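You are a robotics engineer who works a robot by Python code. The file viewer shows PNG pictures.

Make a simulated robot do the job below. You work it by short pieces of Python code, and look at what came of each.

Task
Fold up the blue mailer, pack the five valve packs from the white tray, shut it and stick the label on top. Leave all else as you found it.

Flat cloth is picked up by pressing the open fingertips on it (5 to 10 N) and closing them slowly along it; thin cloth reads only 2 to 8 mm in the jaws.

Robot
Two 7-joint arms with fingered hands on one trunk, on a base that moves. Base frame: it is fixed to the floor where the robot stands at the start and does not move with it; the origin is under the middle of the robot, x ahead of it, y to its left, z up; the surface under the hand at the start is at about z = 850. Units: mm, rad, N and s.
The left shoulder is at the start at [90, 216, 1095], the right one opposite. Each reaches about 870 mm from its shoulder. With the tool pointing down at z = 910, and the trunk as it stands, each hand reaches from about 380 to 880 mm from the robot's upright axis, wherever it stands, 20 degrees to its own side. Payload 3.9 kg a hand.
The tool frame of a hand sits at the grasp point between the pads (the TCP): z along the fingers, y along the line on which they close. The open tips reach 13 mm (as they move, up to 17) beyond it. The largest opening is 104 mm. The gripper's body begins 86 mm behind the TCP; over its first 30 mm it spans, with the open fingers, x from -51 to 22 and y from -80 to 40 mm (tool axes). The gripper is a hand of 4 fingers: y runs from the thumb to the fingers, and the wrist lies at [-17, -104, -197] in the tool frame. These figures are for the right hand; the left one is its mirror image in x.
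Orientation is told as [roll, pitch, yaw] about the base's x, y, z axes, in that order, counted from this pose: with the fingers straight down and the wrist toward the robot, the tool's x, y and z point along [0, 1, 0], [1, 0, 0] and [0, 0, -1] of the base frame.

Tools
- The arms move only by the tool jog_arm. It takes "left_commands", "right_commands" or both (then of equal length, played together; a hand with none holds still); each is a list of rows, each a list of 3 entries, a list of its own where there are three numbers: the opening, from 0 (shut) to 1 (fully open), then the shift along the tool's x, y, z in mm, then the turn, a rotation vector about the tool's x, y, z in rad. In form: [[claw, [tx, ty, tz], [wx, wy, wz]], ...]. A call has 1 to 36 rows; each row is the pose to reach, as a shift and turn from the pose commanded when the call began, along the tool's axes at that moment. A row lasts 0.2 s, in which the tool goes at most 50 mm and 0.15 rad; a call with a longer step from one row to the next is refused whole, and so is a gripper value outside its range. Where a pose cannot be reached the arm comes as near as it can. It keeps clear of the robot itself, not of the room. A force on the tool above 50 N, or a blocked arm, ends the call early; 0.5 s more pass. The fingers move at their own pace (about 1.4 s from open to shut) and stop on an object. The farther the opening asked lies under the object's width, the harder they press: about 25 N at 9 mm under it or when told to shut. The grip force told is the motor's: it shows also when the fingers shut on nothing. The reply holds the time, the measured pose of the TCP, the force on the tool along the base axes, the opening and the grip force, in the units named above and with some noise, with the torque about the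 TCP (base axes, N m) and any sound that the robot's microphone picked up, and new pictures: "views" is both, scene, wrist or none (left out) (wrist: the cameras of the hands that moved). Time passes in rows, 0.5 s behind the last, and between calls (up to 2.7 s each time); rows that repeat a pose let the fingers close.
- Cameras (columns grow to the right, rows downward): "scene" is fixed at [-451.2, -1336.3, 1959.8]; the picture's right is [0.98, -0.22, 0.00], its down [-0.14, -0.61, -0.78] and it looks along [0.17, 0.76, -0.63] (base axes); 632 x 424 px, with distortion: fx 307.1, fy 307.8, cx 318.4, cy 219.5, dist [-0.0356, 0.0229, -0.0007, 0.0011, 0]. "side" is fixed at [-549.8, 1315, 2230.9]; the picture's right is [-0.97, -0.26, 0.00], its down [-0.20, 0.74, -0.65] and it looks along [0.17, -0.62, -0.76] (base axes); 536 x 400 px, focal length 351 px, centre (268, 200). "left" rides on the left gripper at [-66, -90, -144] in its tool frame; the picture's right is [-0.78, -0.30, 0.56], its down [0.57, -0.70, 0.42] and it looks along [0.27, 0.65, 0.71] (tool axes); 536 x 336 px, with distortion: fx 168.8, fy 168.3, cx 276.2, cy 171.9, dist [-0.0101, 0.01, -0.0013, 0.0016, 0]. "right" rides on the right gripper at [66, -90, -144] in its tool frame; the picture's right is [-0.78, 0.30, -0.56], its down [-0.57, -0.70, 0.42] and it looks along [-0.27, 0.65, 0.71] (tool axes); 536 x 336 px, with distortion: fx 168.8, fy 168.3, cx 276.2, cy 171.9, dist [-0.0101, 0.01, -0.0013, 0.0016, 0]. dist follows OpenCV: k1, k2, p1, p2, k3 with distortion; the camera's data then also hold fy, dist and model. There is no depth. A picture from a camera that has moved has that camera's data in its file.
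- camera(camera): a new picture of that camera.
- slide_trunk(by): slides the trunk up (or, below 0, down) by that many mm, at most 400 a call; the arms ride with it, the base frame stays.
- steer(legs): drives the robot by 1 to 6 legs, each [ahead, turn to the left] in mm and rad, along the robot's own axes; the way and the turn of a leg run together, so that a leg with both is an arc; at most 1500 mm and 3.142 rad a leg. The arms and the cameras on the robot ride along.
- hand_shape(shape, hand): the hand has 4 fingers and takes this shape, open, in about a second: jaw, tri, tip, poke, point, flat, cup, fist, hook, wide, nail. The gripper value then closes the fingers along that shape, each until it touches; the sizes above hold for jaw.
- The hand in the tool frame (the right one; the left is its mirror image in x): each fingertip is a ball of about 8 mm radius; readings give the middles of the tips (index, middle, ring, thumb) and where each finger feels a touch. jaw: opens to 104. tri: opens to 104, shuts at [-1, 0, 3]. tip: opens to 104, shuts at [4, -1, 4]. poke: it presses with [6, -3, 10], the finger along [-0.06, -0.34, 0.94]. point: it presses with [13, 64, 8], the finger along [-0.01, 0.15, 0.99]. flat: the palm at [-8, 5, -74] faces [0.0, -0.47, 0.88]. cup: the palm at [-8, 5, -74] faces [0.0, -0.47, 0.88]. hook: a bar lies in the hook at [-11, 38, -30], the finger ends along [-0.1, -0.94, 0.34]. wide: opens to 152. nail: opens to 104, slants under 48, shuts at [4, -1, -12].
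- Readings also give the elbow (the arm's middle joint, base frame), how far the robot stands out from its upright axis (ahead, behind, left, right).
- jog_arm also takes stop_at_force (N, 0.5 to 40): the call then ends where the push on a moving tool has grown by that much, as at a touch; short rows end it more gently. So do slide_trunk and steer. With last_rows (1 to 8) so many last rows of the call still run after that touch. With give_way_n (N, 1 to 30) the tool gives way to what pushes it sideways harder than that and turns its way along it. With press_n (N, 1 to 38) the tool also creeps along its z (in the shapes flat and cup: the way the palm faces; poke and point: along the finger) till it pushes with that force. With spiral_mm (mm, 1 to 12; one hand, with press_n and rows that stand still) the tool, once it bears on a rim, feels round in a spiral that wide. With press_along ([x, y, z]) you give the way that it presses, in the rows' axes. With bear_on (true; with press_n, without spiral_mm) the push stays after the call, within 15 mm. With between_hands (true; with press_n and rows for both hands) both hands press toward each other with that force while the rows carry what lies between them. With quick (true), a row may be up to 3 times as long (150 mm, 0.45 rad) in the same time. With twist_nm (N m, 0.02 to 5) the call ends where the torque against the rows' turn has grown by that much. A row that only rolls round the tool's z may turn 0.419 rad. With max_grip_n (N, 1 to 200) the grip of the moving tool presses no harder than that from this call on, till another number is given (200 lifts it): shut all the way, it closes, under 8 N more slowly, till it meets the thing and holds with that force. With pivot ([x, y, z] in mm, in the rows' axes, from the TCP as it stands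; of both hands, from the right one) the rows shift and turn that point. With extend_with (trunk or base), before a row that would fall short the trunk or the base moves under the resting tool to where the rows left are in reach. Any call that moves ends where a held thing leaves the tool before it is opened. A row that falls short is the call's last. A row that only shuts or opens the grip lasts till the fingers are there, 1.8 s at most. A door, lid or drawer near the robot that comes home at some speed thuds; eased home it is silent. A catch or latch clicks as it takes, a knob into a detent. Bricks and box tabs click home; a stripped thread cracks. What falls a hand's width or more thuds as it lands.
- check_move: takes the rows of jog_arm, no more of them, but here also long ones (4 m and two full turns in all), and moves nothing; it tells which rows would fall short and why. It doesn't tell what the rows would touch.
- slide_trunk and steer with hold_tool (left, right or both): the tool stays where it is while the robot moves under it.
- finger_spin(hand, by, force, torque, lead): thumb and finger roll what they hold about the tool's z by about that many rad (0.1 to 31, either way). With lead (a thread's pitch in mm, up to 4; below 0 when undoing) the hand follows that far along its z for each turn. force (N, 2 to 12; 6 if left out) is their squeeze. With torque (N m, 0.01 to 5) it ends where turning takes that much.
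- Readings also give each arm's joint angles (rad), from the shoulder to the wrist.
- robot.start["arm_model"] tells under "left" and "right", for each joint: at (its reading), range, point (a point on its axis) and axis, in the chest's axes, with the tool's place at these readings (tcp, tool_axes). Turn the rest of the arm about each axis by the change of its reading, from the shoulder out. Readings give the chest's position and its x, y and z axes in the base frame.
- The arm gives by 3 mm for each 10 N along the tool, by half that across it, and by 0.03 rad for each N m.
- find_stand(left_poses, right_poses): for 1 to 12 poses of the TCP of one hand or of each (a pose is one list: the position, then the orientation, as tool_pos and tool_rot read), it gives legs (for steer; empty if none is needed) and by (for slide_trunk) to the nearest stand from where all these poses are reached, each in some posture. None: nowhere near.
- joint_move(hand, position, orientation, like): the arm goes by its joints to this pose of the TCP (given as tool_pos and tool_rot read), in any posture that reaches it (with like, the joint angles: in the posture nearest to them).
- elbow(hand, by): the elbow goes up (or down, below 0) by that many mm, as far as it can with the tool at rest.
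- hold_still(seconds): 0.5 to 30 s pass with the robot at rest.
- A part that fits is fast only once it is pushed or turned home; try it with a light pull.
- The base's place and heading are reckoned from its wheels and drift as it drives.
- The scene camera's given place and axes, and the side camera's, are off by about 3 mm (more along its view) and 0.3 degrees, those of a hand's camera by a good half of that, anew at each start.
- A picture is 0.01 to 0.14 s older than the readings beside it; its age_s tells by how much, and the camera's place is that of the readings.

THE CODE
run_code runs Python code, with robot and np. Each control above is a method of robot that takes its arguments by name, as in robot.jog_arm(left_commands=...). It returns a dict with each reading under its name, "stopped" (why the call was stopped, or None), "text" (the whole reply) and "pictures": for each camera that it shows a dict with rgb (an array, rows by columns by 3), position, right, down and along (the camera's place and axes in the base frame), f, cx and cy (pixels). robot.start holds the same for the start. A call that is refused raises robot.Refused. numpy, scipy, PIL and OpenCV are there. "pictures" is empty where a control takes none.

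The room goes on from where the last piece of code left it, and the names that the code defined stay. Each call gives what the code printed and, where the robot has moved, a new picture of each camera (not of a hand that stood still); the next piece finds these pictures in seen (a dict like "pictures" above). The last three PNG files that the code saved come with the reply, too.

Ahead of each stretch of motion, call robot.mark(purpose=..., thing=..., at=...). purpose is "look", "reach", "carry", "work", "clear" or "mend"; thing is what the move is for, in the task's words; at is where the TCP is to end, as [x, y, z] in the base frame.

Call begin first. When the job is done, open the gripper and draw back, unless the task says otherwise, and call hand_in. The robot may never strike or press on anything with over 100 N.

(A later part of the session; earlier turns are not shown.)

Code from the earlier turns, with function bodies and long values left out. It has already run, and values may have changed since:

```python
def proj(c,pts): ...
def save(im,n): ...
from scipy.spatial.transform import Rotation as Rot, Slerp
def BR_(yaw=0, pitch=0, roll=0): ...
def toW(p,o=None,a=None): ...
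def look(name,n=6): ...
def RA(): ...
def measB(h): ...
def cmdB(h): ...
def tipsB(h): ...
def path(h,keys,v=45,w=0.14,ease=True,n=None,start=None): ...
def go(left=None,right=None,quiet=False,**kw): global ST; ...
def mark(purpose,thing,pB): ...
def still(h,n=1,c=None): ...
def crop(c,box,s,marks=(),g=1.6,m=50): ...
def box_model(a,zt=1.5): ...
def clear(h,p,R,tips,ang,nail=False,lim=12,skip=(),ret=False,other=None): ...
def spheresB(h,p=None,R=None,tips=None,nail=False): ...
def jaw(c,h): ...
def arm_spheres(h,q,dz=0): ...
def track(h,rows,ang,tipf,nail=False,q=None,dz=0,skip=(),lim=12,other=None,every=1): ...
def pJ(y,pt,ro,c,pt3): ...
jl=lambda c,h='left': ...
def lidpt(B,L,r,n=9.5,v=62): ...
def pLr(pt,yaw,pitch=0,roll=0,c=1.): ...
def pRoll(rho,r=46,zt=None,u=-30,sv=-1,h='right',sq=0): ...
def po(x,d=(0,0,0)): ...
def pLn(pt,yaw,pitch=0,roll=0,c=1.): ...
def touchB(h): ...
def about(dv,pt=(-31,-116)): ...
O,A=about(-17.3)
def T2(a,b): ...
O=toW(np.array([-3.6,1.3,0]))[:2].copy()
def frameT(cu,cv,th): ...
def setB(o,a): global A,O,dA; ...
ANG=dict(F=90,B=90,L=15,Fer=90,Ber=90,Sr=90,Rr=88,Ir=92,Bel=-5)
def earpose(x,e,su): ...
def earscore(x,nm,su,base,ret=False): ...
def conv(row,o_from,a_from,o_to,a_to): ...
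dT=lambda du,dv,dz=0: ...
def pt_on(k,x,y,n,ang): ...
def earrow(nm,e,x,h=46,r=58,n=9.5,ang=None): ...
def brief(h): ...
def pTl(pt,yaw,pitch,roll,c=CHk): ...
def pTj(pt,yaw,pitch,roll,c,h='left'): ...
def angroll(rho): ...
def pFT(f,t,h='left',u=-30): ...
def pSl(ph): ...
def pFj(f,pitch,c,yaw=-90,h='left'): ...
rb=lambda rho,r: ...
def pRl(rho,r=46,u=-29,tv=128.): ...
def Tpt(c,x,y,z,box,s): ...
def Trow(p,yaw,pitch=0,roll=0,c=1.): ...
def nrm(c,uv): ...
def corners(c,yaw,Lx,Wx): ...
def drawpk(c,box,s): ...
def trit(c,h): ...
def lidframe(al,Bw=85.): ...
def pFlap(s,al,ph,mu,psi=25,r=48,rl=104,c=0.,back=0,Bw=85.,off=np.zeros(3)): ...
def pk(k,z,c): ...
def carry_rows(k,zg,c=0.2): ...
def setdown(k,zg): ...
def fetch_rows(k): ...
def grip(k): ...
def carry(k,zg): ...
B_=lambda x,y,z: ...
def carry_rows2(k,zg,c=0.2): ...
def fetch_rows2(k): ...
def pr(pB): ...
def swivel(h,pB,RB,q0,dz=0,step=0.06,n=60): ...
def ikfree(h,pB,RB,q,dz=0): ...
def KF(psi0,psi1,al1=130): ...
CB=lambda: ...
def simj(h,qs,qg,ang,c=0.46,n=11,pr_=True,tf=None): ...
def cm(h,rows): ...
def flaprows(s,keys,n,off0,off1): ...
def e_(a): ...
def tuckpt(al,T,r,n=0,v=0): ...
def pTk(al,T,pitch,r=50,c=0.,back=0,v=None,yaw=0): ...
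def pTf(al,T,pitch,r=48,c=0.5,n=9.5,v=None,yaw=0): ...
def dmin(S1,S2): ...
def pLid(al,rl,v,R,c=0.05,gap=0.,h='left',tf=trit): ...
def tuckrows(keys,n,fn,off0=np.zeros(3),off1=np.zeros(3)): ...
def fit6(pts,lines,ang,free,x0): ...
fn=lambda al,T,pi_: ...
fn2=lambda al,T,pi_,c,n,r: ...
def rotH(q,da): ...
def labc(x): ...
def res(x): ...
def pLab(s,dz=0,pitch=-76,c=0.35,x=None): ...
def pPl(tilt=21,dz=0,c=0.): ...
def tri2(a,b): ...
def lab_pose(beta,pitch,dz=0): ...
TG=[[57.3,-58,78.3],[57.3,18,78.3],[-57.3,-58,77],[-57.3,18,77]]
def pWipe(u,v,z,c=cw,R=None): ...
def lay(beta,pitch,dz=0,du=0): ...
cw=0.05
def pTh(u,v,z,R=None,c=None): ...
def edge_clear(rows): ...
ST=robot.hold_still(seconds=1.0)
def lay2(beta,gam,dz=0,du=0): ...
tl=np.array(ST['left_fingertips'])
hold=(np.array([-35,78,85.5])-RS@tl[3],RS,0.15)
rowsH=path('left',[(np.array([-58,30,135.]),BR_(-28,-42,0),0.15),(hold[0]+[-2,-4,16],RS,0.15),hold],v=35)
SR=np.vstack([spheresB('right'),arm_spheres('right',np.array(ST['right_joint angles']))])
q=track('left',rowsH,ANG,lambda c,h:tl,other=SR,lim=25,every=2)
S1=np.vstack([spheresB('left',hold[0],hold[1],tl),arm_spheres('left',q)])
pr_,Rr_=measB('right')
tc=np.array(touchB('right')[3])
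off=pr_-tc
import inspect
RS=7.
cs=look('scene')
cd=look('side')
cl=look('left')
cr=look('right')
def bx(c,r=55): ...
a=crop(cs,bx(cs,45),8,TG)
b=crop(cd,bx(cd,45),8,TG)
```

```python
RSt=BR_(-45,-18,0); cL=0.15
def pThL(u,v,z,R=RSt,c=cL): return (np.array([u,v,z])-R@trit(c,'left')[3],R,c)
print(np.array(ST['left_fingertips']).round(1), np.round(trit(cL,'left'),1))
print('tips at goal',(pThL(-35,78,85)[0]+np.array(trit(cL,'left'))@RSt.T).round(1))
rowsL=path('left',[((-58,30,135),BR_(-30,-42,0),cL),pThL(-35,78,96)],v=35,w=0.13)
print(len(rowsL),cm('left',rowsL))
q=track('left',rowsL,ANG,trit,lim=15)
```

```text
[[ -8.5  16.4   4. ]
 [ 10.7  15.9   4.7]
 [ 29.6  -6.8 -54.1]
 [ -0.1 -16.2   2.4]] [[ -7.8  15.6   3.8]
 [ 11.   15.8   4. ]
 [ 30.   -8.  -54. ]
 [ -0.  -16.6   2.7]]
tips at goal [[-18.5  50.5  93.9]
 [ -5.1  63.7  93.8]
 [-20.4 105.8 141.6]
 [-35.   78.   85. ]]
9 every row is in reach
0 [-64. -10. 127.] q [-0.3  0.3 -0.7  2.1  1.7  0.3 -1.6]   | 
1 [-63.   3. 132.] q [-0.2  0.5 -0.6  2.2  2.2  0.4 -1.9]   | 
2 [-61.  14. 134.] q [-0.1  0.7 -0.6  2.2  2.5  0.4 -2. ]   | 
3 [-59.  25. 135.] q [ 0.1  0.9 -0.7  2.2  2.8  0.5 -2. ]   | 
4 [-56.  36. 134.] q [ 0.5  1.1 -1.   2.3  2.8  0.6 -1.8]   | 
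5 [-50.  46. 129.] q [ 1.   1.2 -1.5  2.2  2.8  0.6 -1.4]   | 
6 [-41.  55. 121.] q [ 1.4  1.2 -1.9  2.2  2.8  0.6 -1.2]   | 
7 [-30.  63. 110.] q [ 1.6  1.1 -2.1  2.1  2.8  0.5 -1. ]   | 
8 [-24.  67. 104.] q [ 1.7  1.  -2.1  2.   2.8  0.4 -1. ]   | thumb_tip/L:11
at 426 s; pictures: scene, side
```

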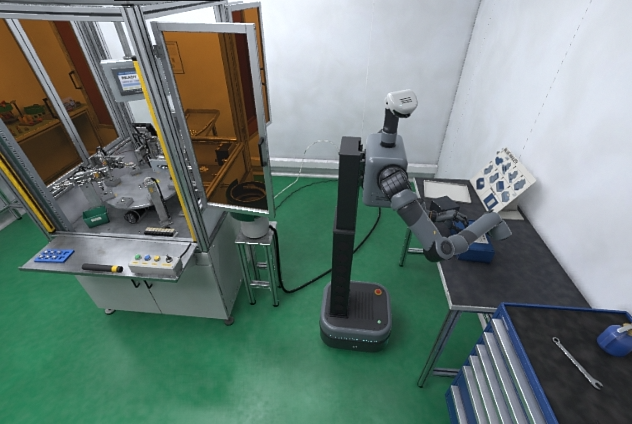

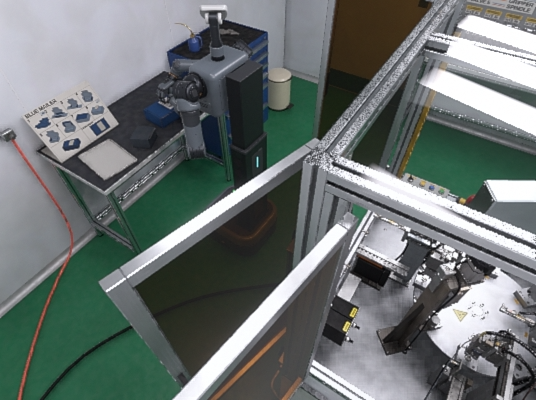

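```python
pL,RL=cmdB('left')
tl=np.array(ST['left_fingertips']); 
def pThL(u,v,z,R=None,c=0.15):
    R=RL if R is None else R
    return (np.array([u,v,z])-R@tl[3],R,c)
SR=spheresB('right')
qR=np.array(ST['right_joint angles']); SRa=np.vstack([SR,arm_spheres('right',qR,0)])
print('q now',np.round(ST['left_joint angles'],2))
rowsL=path('left',[pThL(-46,-8,102),pThL(-40,-4,86)],v=20)+path('left',[pThL(-40,-46,85)],v=14,start=pThL(-40,-4,85))
print(len(rowsL),cm('left',rowsL))
q=track('left',rowsL,ANG,trit,lim=30,other=SRa)
# right wipe against left at its end pose
SL=spheresB('left',*pThL(-40,-46,85)[:2])
rowsR=path('right',[pTh(12,-4,84.5),pTh(42,-4,85),pTh(42,-46,85),pTh(10,-46,85)],v=16)
print(len(rowsR),cm('right',rowsR))
q=track('right',rowsR,ANG,jaw,lim=30,other=SL)
```

```text
q now [-0.28  0.3  -0.76  2.08  1.48  0.47 -1.36]
9 every row is in reach
0 [-57. -14. 123.] q [-0.3  0.3 -0.7  2.1  1.5  0.4 -1.4]   | thumb/F:18 thumb_tip/F:19 thumb_tip/L:23 thumb_tip/T:23 thumb/L:23 thumb/T:23
1 [-43.  -9. 120.] q [-0.2  0.3 -0.7  2.   1.5  0.4 -1.4]   | thumb/F:14 thumb/L:17 thumb/T:17 thumb_tip/L:18 thumb_tip/T:18 thumb_tip/F:18 middle_tip/other:20
2 [-35.  -4. 108.] q [-0.2  0.3 -0.7  2.   1.5  0.4 -1.3]   | thumb/F:3 thumb/L:5 thumb/T:5 thumb_tip/L:6 thumb_tip/T:9 middle_tip/other:10 middle/other:14
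3 [-34.  -3. 101.] q [-0.2  0.3 -0.7  2.   1.5  0.5 -1.2]   | thumb/F:-4 thumb/L:-2 thumb/T:-2 thumb_tip/L:-1 thumb_tip/T:4 middle_tip/other:8 middle/other:12
4 [-34.  -8. 100.] q [-0.2  0.3 -0.7  2.   1.5  0.5 -1.2]   | thumb/L:-3 thumb/F:-3 thumb/T:-3 thumb_tip/L:-2 thumb_tip/T:3 middle_tip/other:10 thumb_tip/F:13
5 [-34. -19. 100.] q [-0.2  0.3 -0.7  1.9  1.4  0.5 -1.3]   | thumb/F:-7 thumb/L:-3 thumb/T:-3 thumb_tip/L:-2 thumb_tip/T:3 thumb_tip/F:12 middle_tip/other:14
6 [-34. -29. 100.] q [-0.2  0.2 -0.8  1.9  1.4  0.5 -1.3]   | thumb/F:-7 thumb/L:-3 thumb/T:-3 thumb_tip/L:-2 thumb_tip/T:3 index_tip/other:10 thumb_tip/F:12
7 [-34. -40. 100.] q [-0.2  0.2 -0.8  1.9  1.4  0.5 -1.3]   | thumb/F:-7 thumb/L:-3 thumb/T:-3 thumb_tip/L:-2 thumb_tip/T:3 index_tip/other:7 middle_tip/other:9
8 [-34. -45. 100.] q [-0.2  0.2 -0.8  1.9  1.4  0.5 -1.3]   | thumb/F:-7 thumb/L:-3 thumb/T:-3 thumb_tip/L:-2 thumb_tip/T:3 index_tip/other:6 middle_tip/other:6
9 every row is in reach
0 [10. -3. 91.] q [ 0.6  0.6 -0.7  1.6  1.6 -1.  -0.8]   | thumb_tip/L:-1 middle_tip/L:3 ring_tip/L:4 thumb/other:6 index_tip/L:6 thumb/L:10 thumb_tip/other:13
1 [19.  6. 91.] q [ 0.7  0.6 -0.7  1.5  1.6 -1.  -0.8]   | thumb_tip/L:-1 middle_tip/L:3 ring_tip/L:3 index_tip/L:6 thumb/L:10 thumb/other:13 ring/L:17
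2 [34.  6. 91.] q [ 0.7  0.5 -0.7  1.4  1.6 -1.  -0.8]   | thumb_tip/L:-1 middle_tip/L:3 ring_tip/L:3 index_tip/L:6 ring_tip/B:9 thumb/L:10 ring/L:17
3 [44.  1. 91.] q [ 0.7  0.5 -0.7  1.4  1.6 -1.  -0.9]   | thumb_tip/L:-1 middle_tip/L:3 ring_tip/L:3 ring_tip/B:4 index_tip/L:6 thumb/L:10 middle_tip/B:16
4 [ 44. -15.  91.] q [ 0.7  0.6 -0.7  1.4  1.7 -1.1 -0.9]   | thumb_tip/L:-1 middle_tip/L:3 ring_tip/L:3 ring_tip/B:4 index_tip/L:6 thumb/L:10 middle_tip/B:16
5 [ 44. -30.  91.] q [ 0.7  0.6 -0.7  1.4  1.7 -1.1 -0.9]   | thumb_tip/L:-1 middle_tip/L:3 ring_tip/L:3 ring_tip/B:4 index_tip/L:6 thumb/L:10 middle_tip/B:16
6 [ 35. -36.  91.] q [ 0.7  0.6 -0.7  1.4  1.7 -1.1 -0.9]   | thumb_tip/L:-1 middle_tip/L:3 ring_tip/L:4 index_tip/L:6 ring_tip/B:9 thumb/L:10 ring/L:17
7 [ 20. -36.  91.] q [ 0.6  0.6 -0.7  1.5  1.7 -1.  -0.8]   | thumb_tip/L:-1 middle_tip/L:3 ring_tip/L:4 index_tip/L:6 thumb/L:10 ring/L:17 middle/L:18
8 [ 12. -36.  91.] q [ 0.6  0.7 -0.7  1.6  1.7 -1.  -0.8]   | thumb_tip/L:-1 middle_tip/L:3 ring_tip/L:4 index_tip/L:6 thumb/L:10 index_tip/other:17 index/other:17
at 426 s; pictures: scene, side
```

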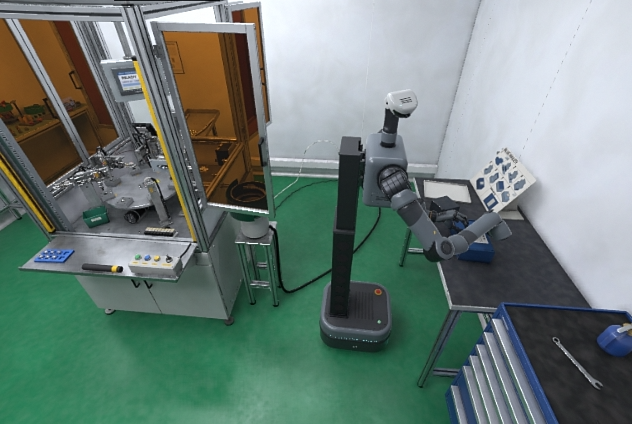

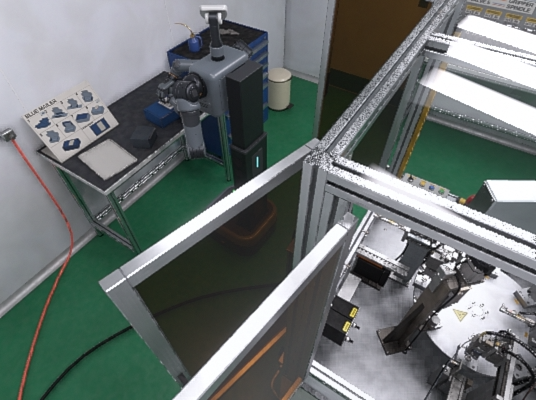

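```python
for yaw,pit,rol in ((-20,-45,0),(-25,-42,0),(-20,-45,-8)):
    R2=BR_(yaw,pit,rol); c2=0.06
    f=lambda u,v,z:(np.array([u,v,z])-R2@trit(c2,'left')[3],R2,c2)
    rows=path('left',[f(-46,-7,100),f(-41,-3,85)],v=20,w=0.1)+path('left',[f(-41,-46,85)],v=20,start=f(-41,-3,85))
    print(yaw,pit,rol,len(rows),cm('left',rows), R2[:,0].round(2))
    q=track('left',rows,ANG,trit,lim=20,other=SRa)
```

```text
-20 -45 0 10 every row is in reach [0.34 0.94 0.  ]
0 [-61. -16. 124.] q [-0.3  0.3 -0.7  2.1  1.6  0.4 -1.5]   | 
1 [-55. -15. 122.] q [-0.3  0.3 -0.6  2.1  2.   0.3 -1.9]   | 
2 [-49. -13. 119.] q [-0.1  0.4 -0.7  2.1  2.3  0.4 -2. ]   | 
3 [-43. -11. 114.] q [-0.   0.5 -0.7  2.1  2.5  0.5 -2.1]   | thumb_tip/L:18 thumb/L:19 thumb/T:19 thumb/F:20
4 [-37.  -7. 104.] q [ 0.   0.6 -0.7  2.1  2.6  0.5 -2.1]   | thumb_tip/L:8 thumb/L:10 thumb/F:11 thumb/T:12 thumb_tip/T:13 middle_tip/other:13 middle/other:14
5 [-35.  -5.  96.] q [ 0.   0.6 -0.7  2.1  2.5  0.5 -2.1]   | thumb_tip/L:0 thumb/L:2 thumb/F:4 thumb/T:4 thumb_tip/T:7 middle_tip/other:9 middle/other:11
6 [-35. -12.  96.] q [ 0.   0.5 -0.7  2.1  2.5  0.5 -2.1]   | thumb_tip/L:0 thumb/L:2 thumb/T:4 thumb/F:6 thumb_tip/T:7 middle_tip/other:11 middle/other:14
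7 [-35. -27.  96.] q [ 0.   0.5 -0.7  2.   2.5  0.5 -2.1]   | thumb_tip/L:0 thumb/L:2 thumb/F:4 thumb/T:4 thumb_tip/T:7 middle_tip/other:12 index_tip/other:14
8 [-35. -41.  96.] q [ 0.   0.5 -0.7  2.   2.5  0.5 -2.1]   | thumb_tip/L:0 thumb/L:2 thumb/F:4 thumb/T:4 thumb_tip/T:7 middle_tip/other:8 middle/other:9
9 [-35. -48.  96.] q [ 0.   0.4 -0.7  2.   2.5  0.5 -2.1]   | thumb_tip/L:0 thumb/L:2 thumb/F:4 thumb/T:4 middle/other:5 middle_tip/other:6 thumb_tip/T:7
-25 -42 0 11 every row is in reach [0.42 0.91 0.  ]
0 [-62. -16. 124.] q [-0.3  0.3 -0.7  2.1  1.6  0.4 -1.5]   | 
1 [-57. -15. 123.] q [-0.3  0.3 -0.6  2.1  2.   0.3 -1.8]   | 
2 [-52. -14. 121.] q [-0.1  0.5 -0.7  2.1  2.3  0.4 -2. ]   | 
3 [-47. -13. 117.] q [-0.   0.6 -0.7  2.1  2.5  0.5 -2. ]   | 
4 [-42. -11. 113.] q [ 0.1  0.7 -0.7  2.1  2.7  0.5 -2.1]   | thumb_tip/L:18 middle/other:20 middle_tip/other:20
5 [-37.  -8. 103.] q [ 0.1  0.7 -0.7  2.1  2.7  0.5 -2.1]   | thumb_tip/L:8 thumb/L:11 middle_tip/other:12 thumb/F:13 thumb/T:13 middle/other:13 thumb_tip/T:14
6 [-35.  -6.  95.] q [ 0.1  0.7 -0.7  2.1  2.7  0.5 -2.1]   | thumb_tip/L:0 thumb/L:3 thumb/T:6 thumb/F:6 middle_tip/other:8 thumb_tip/T:8 middle/other:10
7 [-35. -13.  95.] q [ 0.1  0.7 -0.8  2.1  2.7  0.5 -2.1]   | thumb_tip/L:0 thumb/L:3 thumb/T:6 thumb/F:7 thumb_tip/T:8 middle_tip/other:10 middle/other:14
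8 [-35. -27.  95.] q [ 0.1  0.6 -0.8  2.   2.7  0.5 -2.1]   | thumb_tip/L:0 thumb/L:3 thumb/T:6 thumb/F:6 thumb_tip/T:8 middle_tip/other:11 index_tip/other:13
9 [-35. -42.  95.] q [ 0.2  0.6 -0.8  2.   2.7  0.5 -2.1]   | thumb_tip/L:0 thumb/L:3 middle_tip/other:5 middle/other:6 thumb/T:6 thumb/F:6 thumb_tip/T:8
10 [-35. -49.  95.] q [ 0.2  0.6 -0.8  2.   2.7  0.6 -2.1]   | thumb_tip/L:0 middle/other:2 middle_tip/other:3 thumb/L:3 thumb/T:6 thumb/F:6 thumb_tip/T:8
-20 -45 -8 10 every row is in reach [ 0.43  0.9  -0.1 ]
0 [-61. -16. 124.] q [-0.3  0.3 -0.7  2.1  1.6  0.4 -1.5]   | 
1 [-55. -15. 122.] q [-0.2  0.4 -0.6  2.1  2.1  0.3 -1.8]   | 
2 [-49. -13. 119.] q [-0.1  0.5 -0.7  2.1  2.3  0.4 -1.9]   | 
3 [-43. -10. 114.] q [ 0.   0.6 -0.7  2.1  2.5  0.4 -2. ]   | thumb_tip/L:18 middle/other:19 thumb/L:20 thumb/F:20 thumb/T:20 middle_tip/other:20
4 [-37.  -7. 104.] q [ 0.1  0.7 -0.7  2.1  2.6  0.4 -2. ]   | thumb_tip/L:9 thumb/L:11 thumb/F:12 middle/other:12 middle_tip/other:12 thumb/T:12 thumb_tip/T:13
5 [-35.  -5.  96.] q [ 0.1  0.7 -0.7  2.   2.6  0.4 -1.9]   | thumb_tip/L:0 thumb/L:2 thumb/F:4 thumb/T:4 thumb_tip/T:7 middle_tip/other:8 middle/other:9
6 [-35. -12.  96.] q [ 0.1  0.6 -0.7  2.   2.6  0.4 -2. ]   | thumb_tip/L:0 thumb/L:2 thumb/T:4 thumb/F:4 thumb_tip/T:7 middle_tip/other:10 middle/other:12
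7 [-35. -26.  96.] q [ 0.1  0.6 -0.7  2.   2.6  0.4 -2. ]   | thumb_tip/L:0 thumb/L:2 thumb/F:4 thumb/T:4 thumb_tip/T:7 middle_tip/other:11 index_tip/other:14
8 [-35. -41.  96.] q [ 0.1  0.6 -0.8  2.   2.6  0.4 -2. ]   | thumb_tip/L:0 thumb/L:2 thumb/F:4 thumb/T:4 middle_tip/other:7 thumb_tip/T:7 middle/other:8
9 [-35. -48.  96.] q [ 0.1  0.5 -0.8  2.   2.6  0.5 -2. ]   | thumb_tip/L:0 thumb/L:2 middle/other:4 thumb/F:4 thumb/T:4 middle_tip/other:4 thumb_tip/T:7
at 426 s; pictures: scene, side
```

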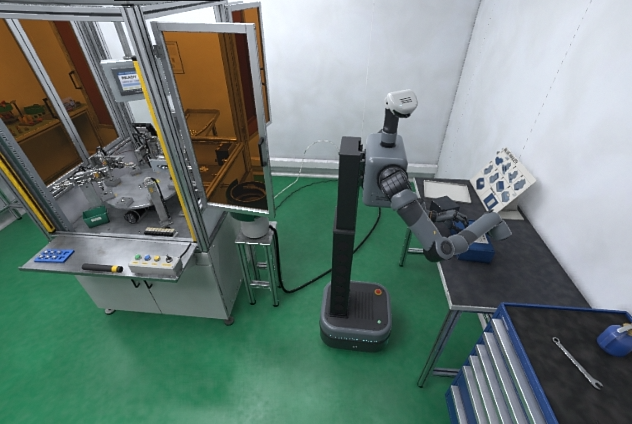

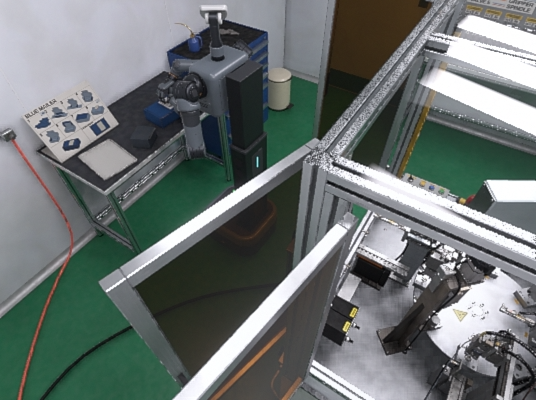

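```python
R2=BR_(-25,-42,0); c2=0.06
fL=lambda u,v,z:(np.array([u,v,z])-R2@trit(c2,'left')[3],R2,c2)
mark('reach','label',fL(-41,-4,86)[0])
rows=path('left',[fL(-47,-8,101),fL(-42,-4,89)],v=22,w=0.1)
r=go(left=rows,quiet=True); brief('left'); brief('right')
if not r['stopped']:
    mark('work','label',fL(-41,-4,84)[0])
    dn=(R2.T@np.array([0,0,-1.])).round(3).tolist()
    r=go(left=still('left',3),quiet=True,press_n=10,press_along=dn,bear_on=True); brief('left'); brief('right')
    print(r['text'][:300])
```

```text
left tip [-28.1 -19.5 103. ] th [-37.9  -6.3  92. ] touch [] F [ 0.4  0.1 -0.8] []
right tip [ 2.   4.7 91.7] th [  6.5 -17.5  85.1] touch [None, None, None, [11.1, -16.9, 75.0]] F [ 0.6 -1.3 15. ] []
left tip [-30.3 -19.9  96.2] th [-39.7  -5.5  85.7] touch [None, None, None, [-36.7, -11.5, 76.1]] F [-2.2  1.3  6.9] []
right tip [ 1.6  4.7 91.5] th [  7.2 -18.   85.7] touch [None, None, None, [10.0, -17.9, 76.1]] F [ 0.9 -1.4 15.4] []
clock: 428.9
left_tool_pos: [536.3, -345.2, 941.7]
left_tool_rot: [0.004, -0.742, -0.825]
left_force: [-1.6, 2.0, 6.9]
left_mean force: [-0.38, 1.13, 3.23]
left_still pressing with: 10
left_torque: [0.0, 0.04, -0.01]
left_opening: 5.8
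left_finger_force: 0.0
left_shape: tri
left_fingertips: [[-8.2, 1
at 429 s; pictures: scene, left, side
```

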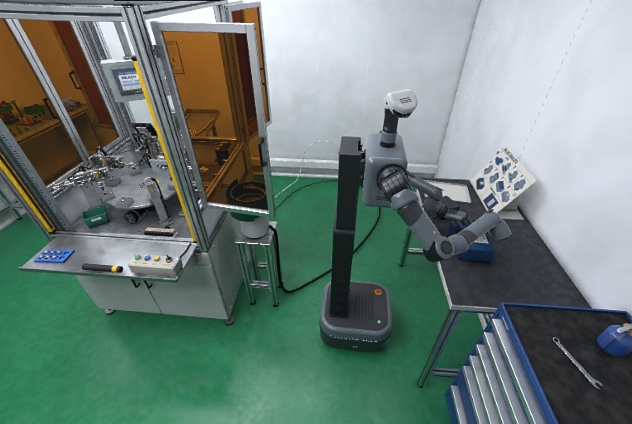

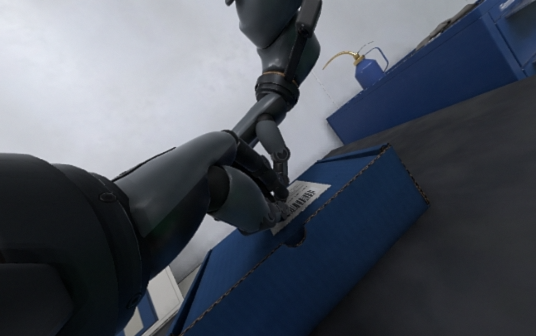

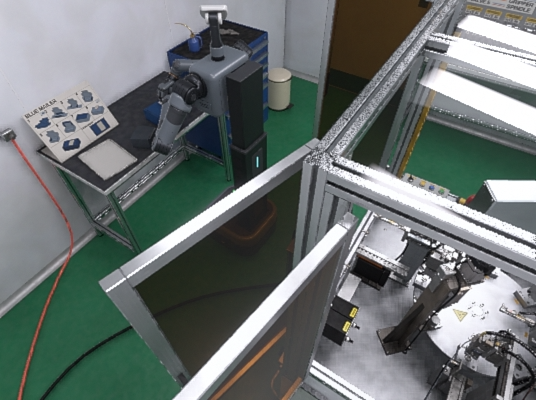

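```python
p0,Rr=cmdB('right')
keys=[(p0+[10,9,0],Rr),(p0+[34,11,0.8],Rr),(p0+[37,-8,1],Rr),(p0+[36,-29,1],Rr)]
rows=path('right',keys,v=11)
print(len(rows))
mark('work','label',keys[-1][0])
dnR=(Rr.T@np.array([0,0,-1.])).round(3).tolist()
r=go(right=rows,quiet=True,press_n=8,press_along=dnR,bear_on=True); brief('left'); brief('right')
cr=look('right'); cl=look('left')
save(crop(cr,(60,60,440,336),3,TG),'c.png'); save(crop(cl,(180,110,420,290),4,TG),'b.png')
```

```text
9
left tip [-26.6 -20.1  99.6] th [-38.6  -5.9  85.5] touch [None, None, None, [-36.1, -11.0, 75.7]] F [ 2.2 -1.2 10.1] []
right tip [ 35.6 -22.9  92.5] th [ 40.4 -42.   88.4] touch [None, None, None, [43.6, -41.6, 79.3]] F [1.9 1.5 6.5] []
at 431 s; pictures: scene, right, left, side, c.png, b.png
```

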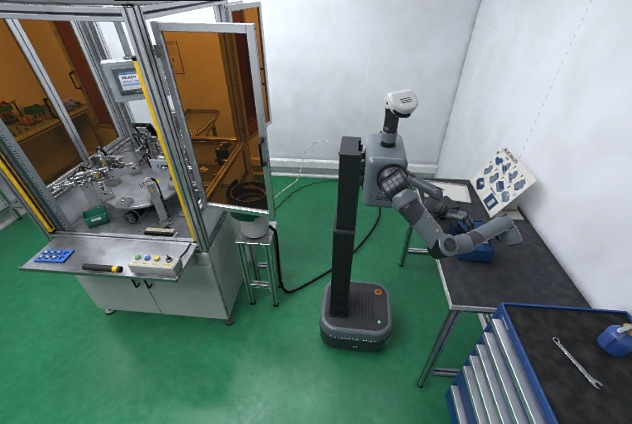

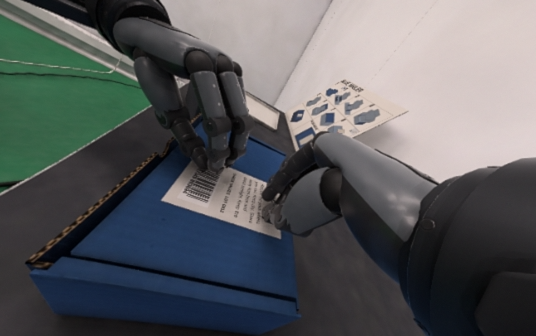

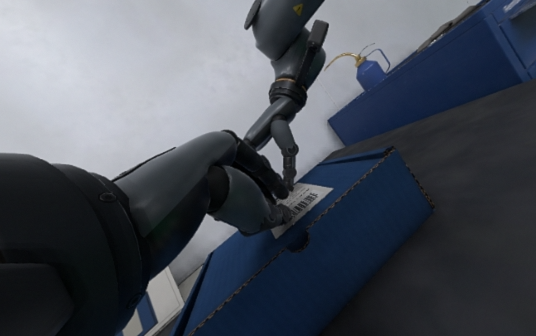

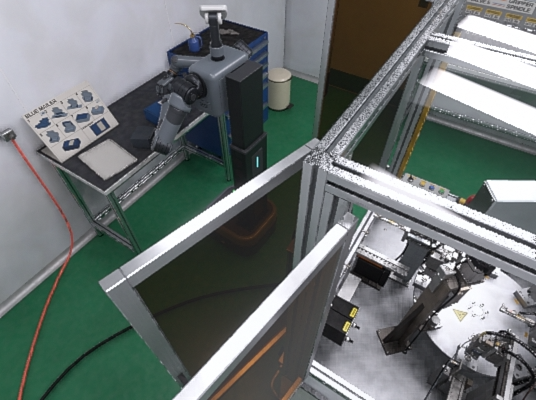

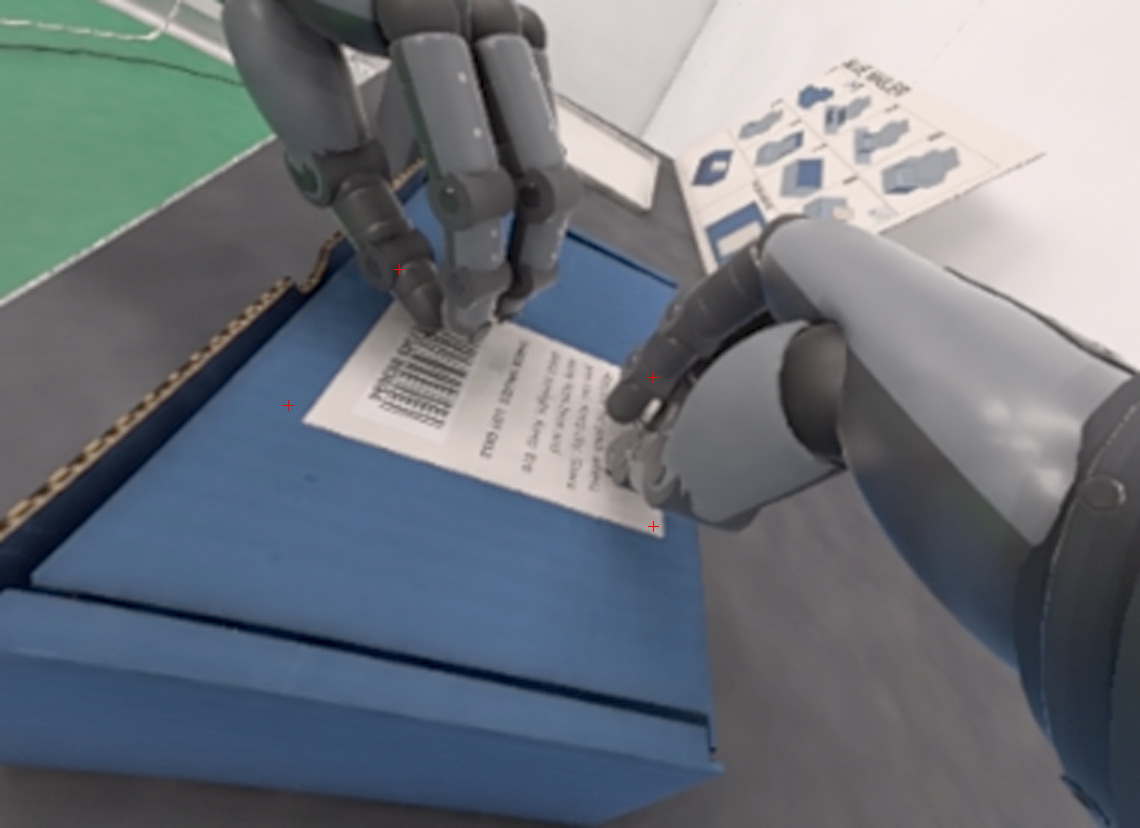

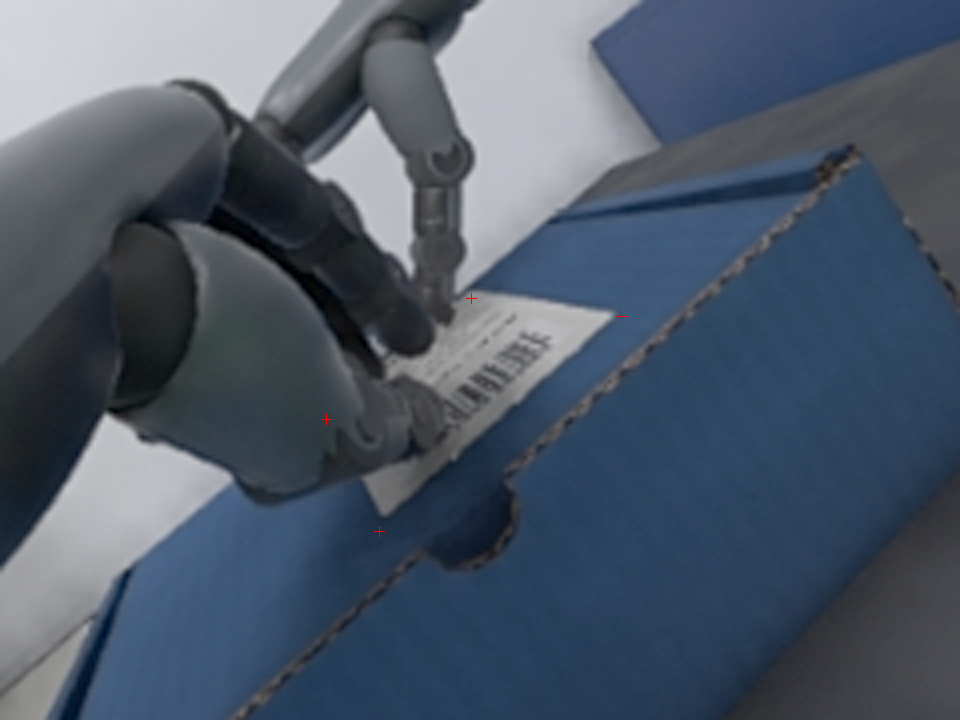

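```python
p0,Rr=cmdB('left')
keys=[(p0+[1,-38,0],Rr)]
rows=path('left',keys,v=10)
mark('work','label',keys[-1][0])
dn=(Rr.T@np.array([0,0,-1.])).round(3).tolist()
r=go(left=rows,quiet=True,press_n=7,press_along=dn); brief('left'); brief('right')
cr=look('right')
save(crop(cr,(60,60,440,336),3,TG),'c.png')
# plan the withdrawal (no motion)
pl,Rl=cmdB('left'); pr,Rr=cmdB('right')
print(pl.round(0),pr.round(0),np.round(ST['left_joint angles'],2),np.round(ST['right_joint angles'],2))
```

```text
left tip [-27.2 -55.9 104.2] th [-42.9 -39.9  85. ] touch [None, None, None, [-40.4, -45.7, 75.1]] F [-0.1  3.3  7.1] []
right tip [ 37.2 -22.4  93.4] th [ 40.5 -44.8  88.4] touch [None, None, None, [47.1, -43.3, 77.2]] F [1.3 4.  7.7] []
[-33. -44. 100.] [ 42. -36.  92.] [ 0.2   0.59 -0.82  2.03  2.65  0.58 -2.1 ] [ 0.67  0.6  -0.65  1.42  1.68 -1.08 -0.9 ]
at 433 s; pictures: scene, left, side, c.png
```

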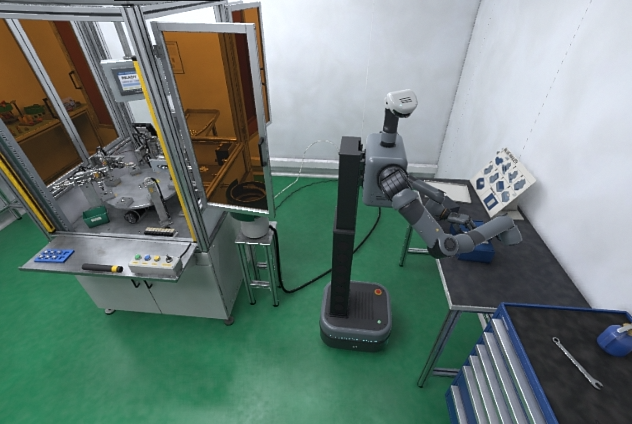

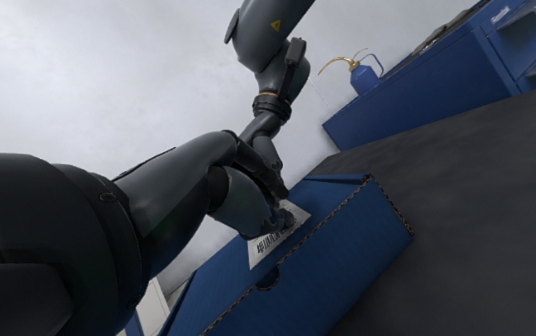

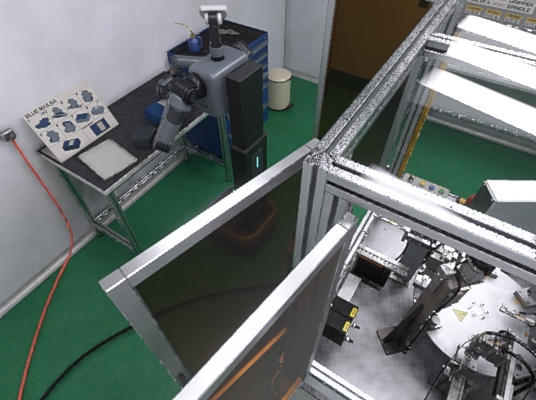

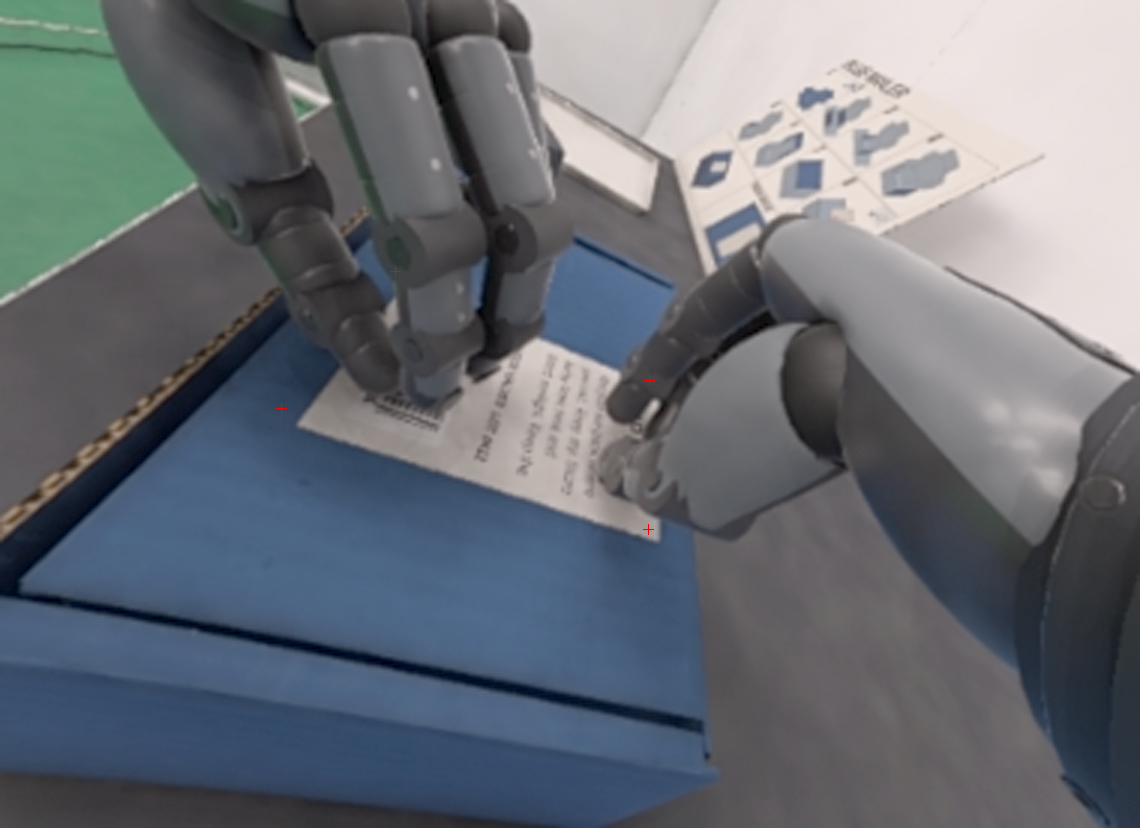

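```python
rowsL=path('left',[(pl+[0,0,22],Rl,c2),(pl+[-4,25,85],Rl,0.5),(np.array([-30,45,245.]),BR_(-20,-45,0),1.0)],v=38)
rowsR=path('right',[(pr+[0,0,22],Rr,0.05),(pr+[0,-30,80],Rr,0.5),(np.array([30,-125,225.]),Rr,1.0)],v=38)
print(len(rowsL),len(rowsR),cm('left',rowsL),cm('right',rowsR))
n=max(len(rowsL),len(rowsR))
q=track('left',rowsL,ANG,trit,lim=25); q=track('right',rowsR,ANG,jaw,lim=25)
for a,b in zip(rowsL,rowsR):
    print(round(dmin(spheresB('left',a[0],a[1],trit(a[2],'left')),spheresB('right',b[0],b[1],jaw(b[2],'right')))),end=' ')
```

```text
7 7 every row is in reach every row is in reach
0 [-33. -44. 117.] q [ 0.2  0.6 -0.8  2.1  2.7  0.6 -2.1]   | thumb_tip/L:21 thumb/L:24
1 [-34. -40. 145.] q [ 0.3  0.7 -0.8  2.1  2.8  0.7 -2.2]   | 
2 [-36. -28. 170.] q [ 0.5  0.8 -0.9  2.2  2.8  0.8 -1.9]   | 
3 [-37. -14. 193.] q [ 1.   1.  -1.4  2.3  2.8  1.1 -1.5]   | 
4 [-35.   6. 215.] q [ 1.1  1.1 -1.5  2.4  2.8  1.1 -1.4] err 1  | 
5 [-32.  31. 236.] q [ 1.3  1.2 -1.6  2.4  2.8  1.1 -1.3] err 2  | 
6 [-30.  45. 245.] q [ 1.4  1.2 -1.7  2.4  2.8  1.1 -1.2] err 2  | 
0 [ 42. -36. 109.] q [ 0.7  0.6 -0.6  1.5  1.7 -1.1 -0.9]   | thumb_tip/L:17 middle_tip/L:21 ring_tip/L:22 ring_tip/B:22 index_tip/L:24
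1 [ 42. -41. 136.] q [ 0.7  0.7 -0.6  1.5  1.7 -1.1 -0.8]   | 
2 [ 42. -55. 158.] q [ 0.7  0.7 -0.6  1.6  1.7 -1.1 -0.8]   | 
3 [ 42. -71. 179.] q [ 0.7  0.8 -0.6  1.6  1.7 -1.2 -0.8]   | 
4 [ 39. -90. 198.] q [ 0.7  0.8 -0.5  1.6  1.8 -1.2 -0.8]   | 
5 [  33. -112.  217.] q [ 0.7  0.9 -0.5  1.7  1.8 -1.2 -0.8]   | 
6 [  30. -125.  225.] q [ 0.6  0.9 -0.4  1.7  1.9 -1.3 -0.8]   | 
42 40 35 32 38 60 80
at 433 s; pictures: scene, side
```

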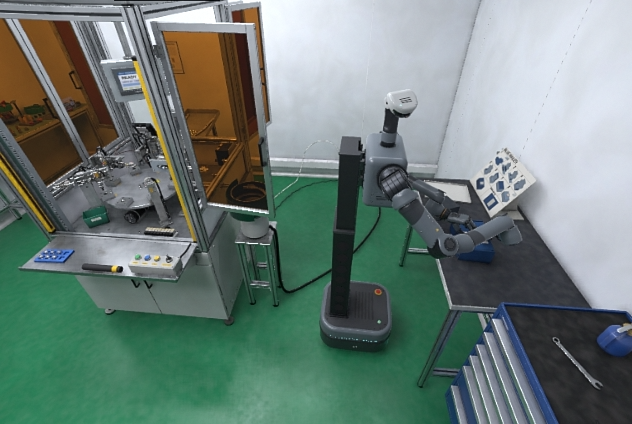

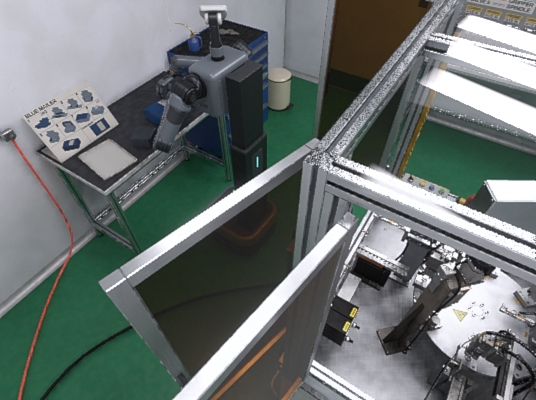

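```python
for e,Re in (((-15,45,245.),BR_(-15,-72,0)),((0,50,250.),BR_(-12,-80,0))):
    Rm=Slerp([0,1],Rot.from_matrix([Rl,Re]))(0.45).as_matrix()
    rowsL=path('left',[(pl+[0,0,22],Rl,c2),(pl+[3,28,90],Rm,0.5),(np.array(e),Re,1.0)],v=38,w=0.13)
    print(len(rowsL),cm('left',rowsL))
    q=track('left',rowsL,ANG,trit,lim=30)
    rowsR=path('right',[(pr+[0,0,22],Rr,0.05),(pr+[0,-30,80],Rr,0.5),(np.array([30,-125,225.]),Rr,1.0)],v=38,n=len(rowsL))
    print([round(dmin(spheresB('left',a[0],a[1],trit(a[2],'left')),spheresB('right',b[0],b[1],jaw(b[2],'right')))) for a,b in zip(rowsL,rowsR)])
```

```text
7 every row is in reach
0 [-33. -44. 117.] q [ 0.2  0.6 -0.8  2.1  2.7  0.6 -2.1]   | thumb_tip/L:21 thumb/L:24 thumb/F:27 thumb/T:27 thumb_tip/T:28
1 [-33. -39. 147.] q [ 0.2  0.6 -0.8  2.1  2.6  0.6 -2.1]   | 
2 [-31. -26. 174.] q [ 0.1  0.6 -0.7  2.2  2.5  0.6 -2.1]   | 
3 [-29. -11. 197.] q [ 0.   0.6 -0.7  2.2  2.4  0.5 -2. ]   | 
4 [-25.   8. 218.] q [-0.1  0.5 -0.6  2.3  2.2  0.5 -1.9]   | 
5 [-19.  32. 237.] q [-0.2  0.5 -0.6  2.3  1.9  0.4 -1.7]   | 
6 [-15.  45. 245.] q [-0.2  0.4 -0.5  2.3  1.8  0.3 -1.6]   | 
[42, 40, 33, 35, 44, 74, 95]
7 every row is in reach
0 [-33. -44. 118.] q [ 0.2  0.6 -0.8  2.1  2.7  0.6 -2.1]   | thumb_tip/L:23 thumb/L:26 thumb/F:28 thumb/T:29 thumb_tip/T:30
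1 [-32. -38. 150.] q [ 0.1  0.6 -0.8  2.1  2.6  0.6 -2.1]   | 
2 [-31. -24. 177.] q [ 0.   0.5 -0.7  2.2  2.4  0.5 -2. ]   | 
3 [-28.  -8. 201.] q [-0.1  0.5 -0.7  2.2  2.1  0.5 -1.9]   | 
4 [-20.  12. 222.] q [-0.2  0.4 -0.6  2.2  1.8  0.4 -1.7]   | 
5 [ -7.  36. 242.] q [-0.2  0.4 -0.6  2.2  1.4  0.4 -1.3]   | 
6 [  0.  50. 250.] q [-0.1  0.4 -0.6  2.2  1.3  0.5 -1.2]   | 
[43, 41, 34, 39, 48, 81, 103]
at 433 s; pictures: scene, side
```

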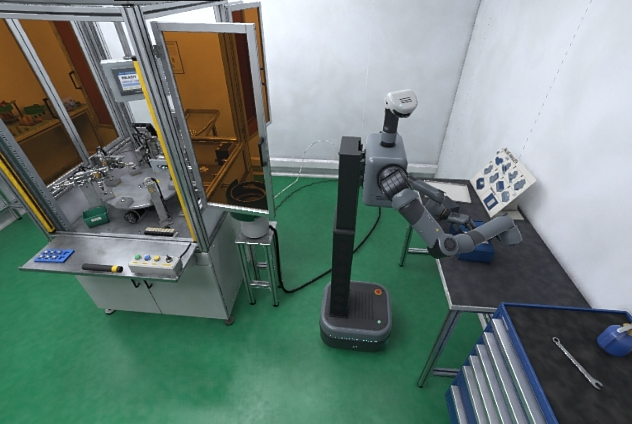

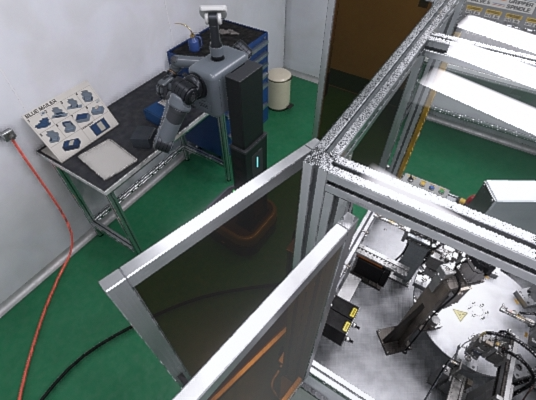

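```python
e=np.array([-15,45,255.]); Re=BR_(-15,-70,0)
Rm=Slerp([0,1],Rot.from_matrix([Rl,Re]))(0.45).as_matrix()
rowsL=path('left',[(pl+[0,0,22],Rl,c2),(pl+[3,28,90],Rm,0.5),(e,Re,1.0)],v=38,w=0.13,n=8)
rowsR=path('right',[(pr+[0,0,22],Rr,0.05),(pr+[0,-30,80],Rr,0.5),(np.array([30,-125,225.]),Rr,1.0)],v=38,n=8)
mark('clear','blue mailer',[30,-125,225])
r=go(left=rowsL,right=rowsR,quiet=True); brief('left'); brief('right')
cs=look('scene'); cd=look('side'); cl=look('left'); cr=look('right')
a=crop(cs,bx(cs,45),8,TG); b=crop(cd,bx(cd,45),8,TG)
save(np.hstack([a[:560,:700],b[:560,:700]]),'a.png')
save(crop(cl,(0,0,536,336),2.4,TG),'b.png'); save(crop(cr,(0,0,536,336),2.4,TG),'c.png')
```

```text
left tip [  4.4  28.3 293.2] th [-25.8  47.5 205. ] touch [] F [-0.3  0.1  1.2] []
right tip [ 27.3 -79.3 231.3] th [  21.9 -170.2  203.2] touch [] F [ 0.9  0.6 -0.8] []
at 435 s; pictures: scene, right, left, side, a.png, b.png, c.png
```

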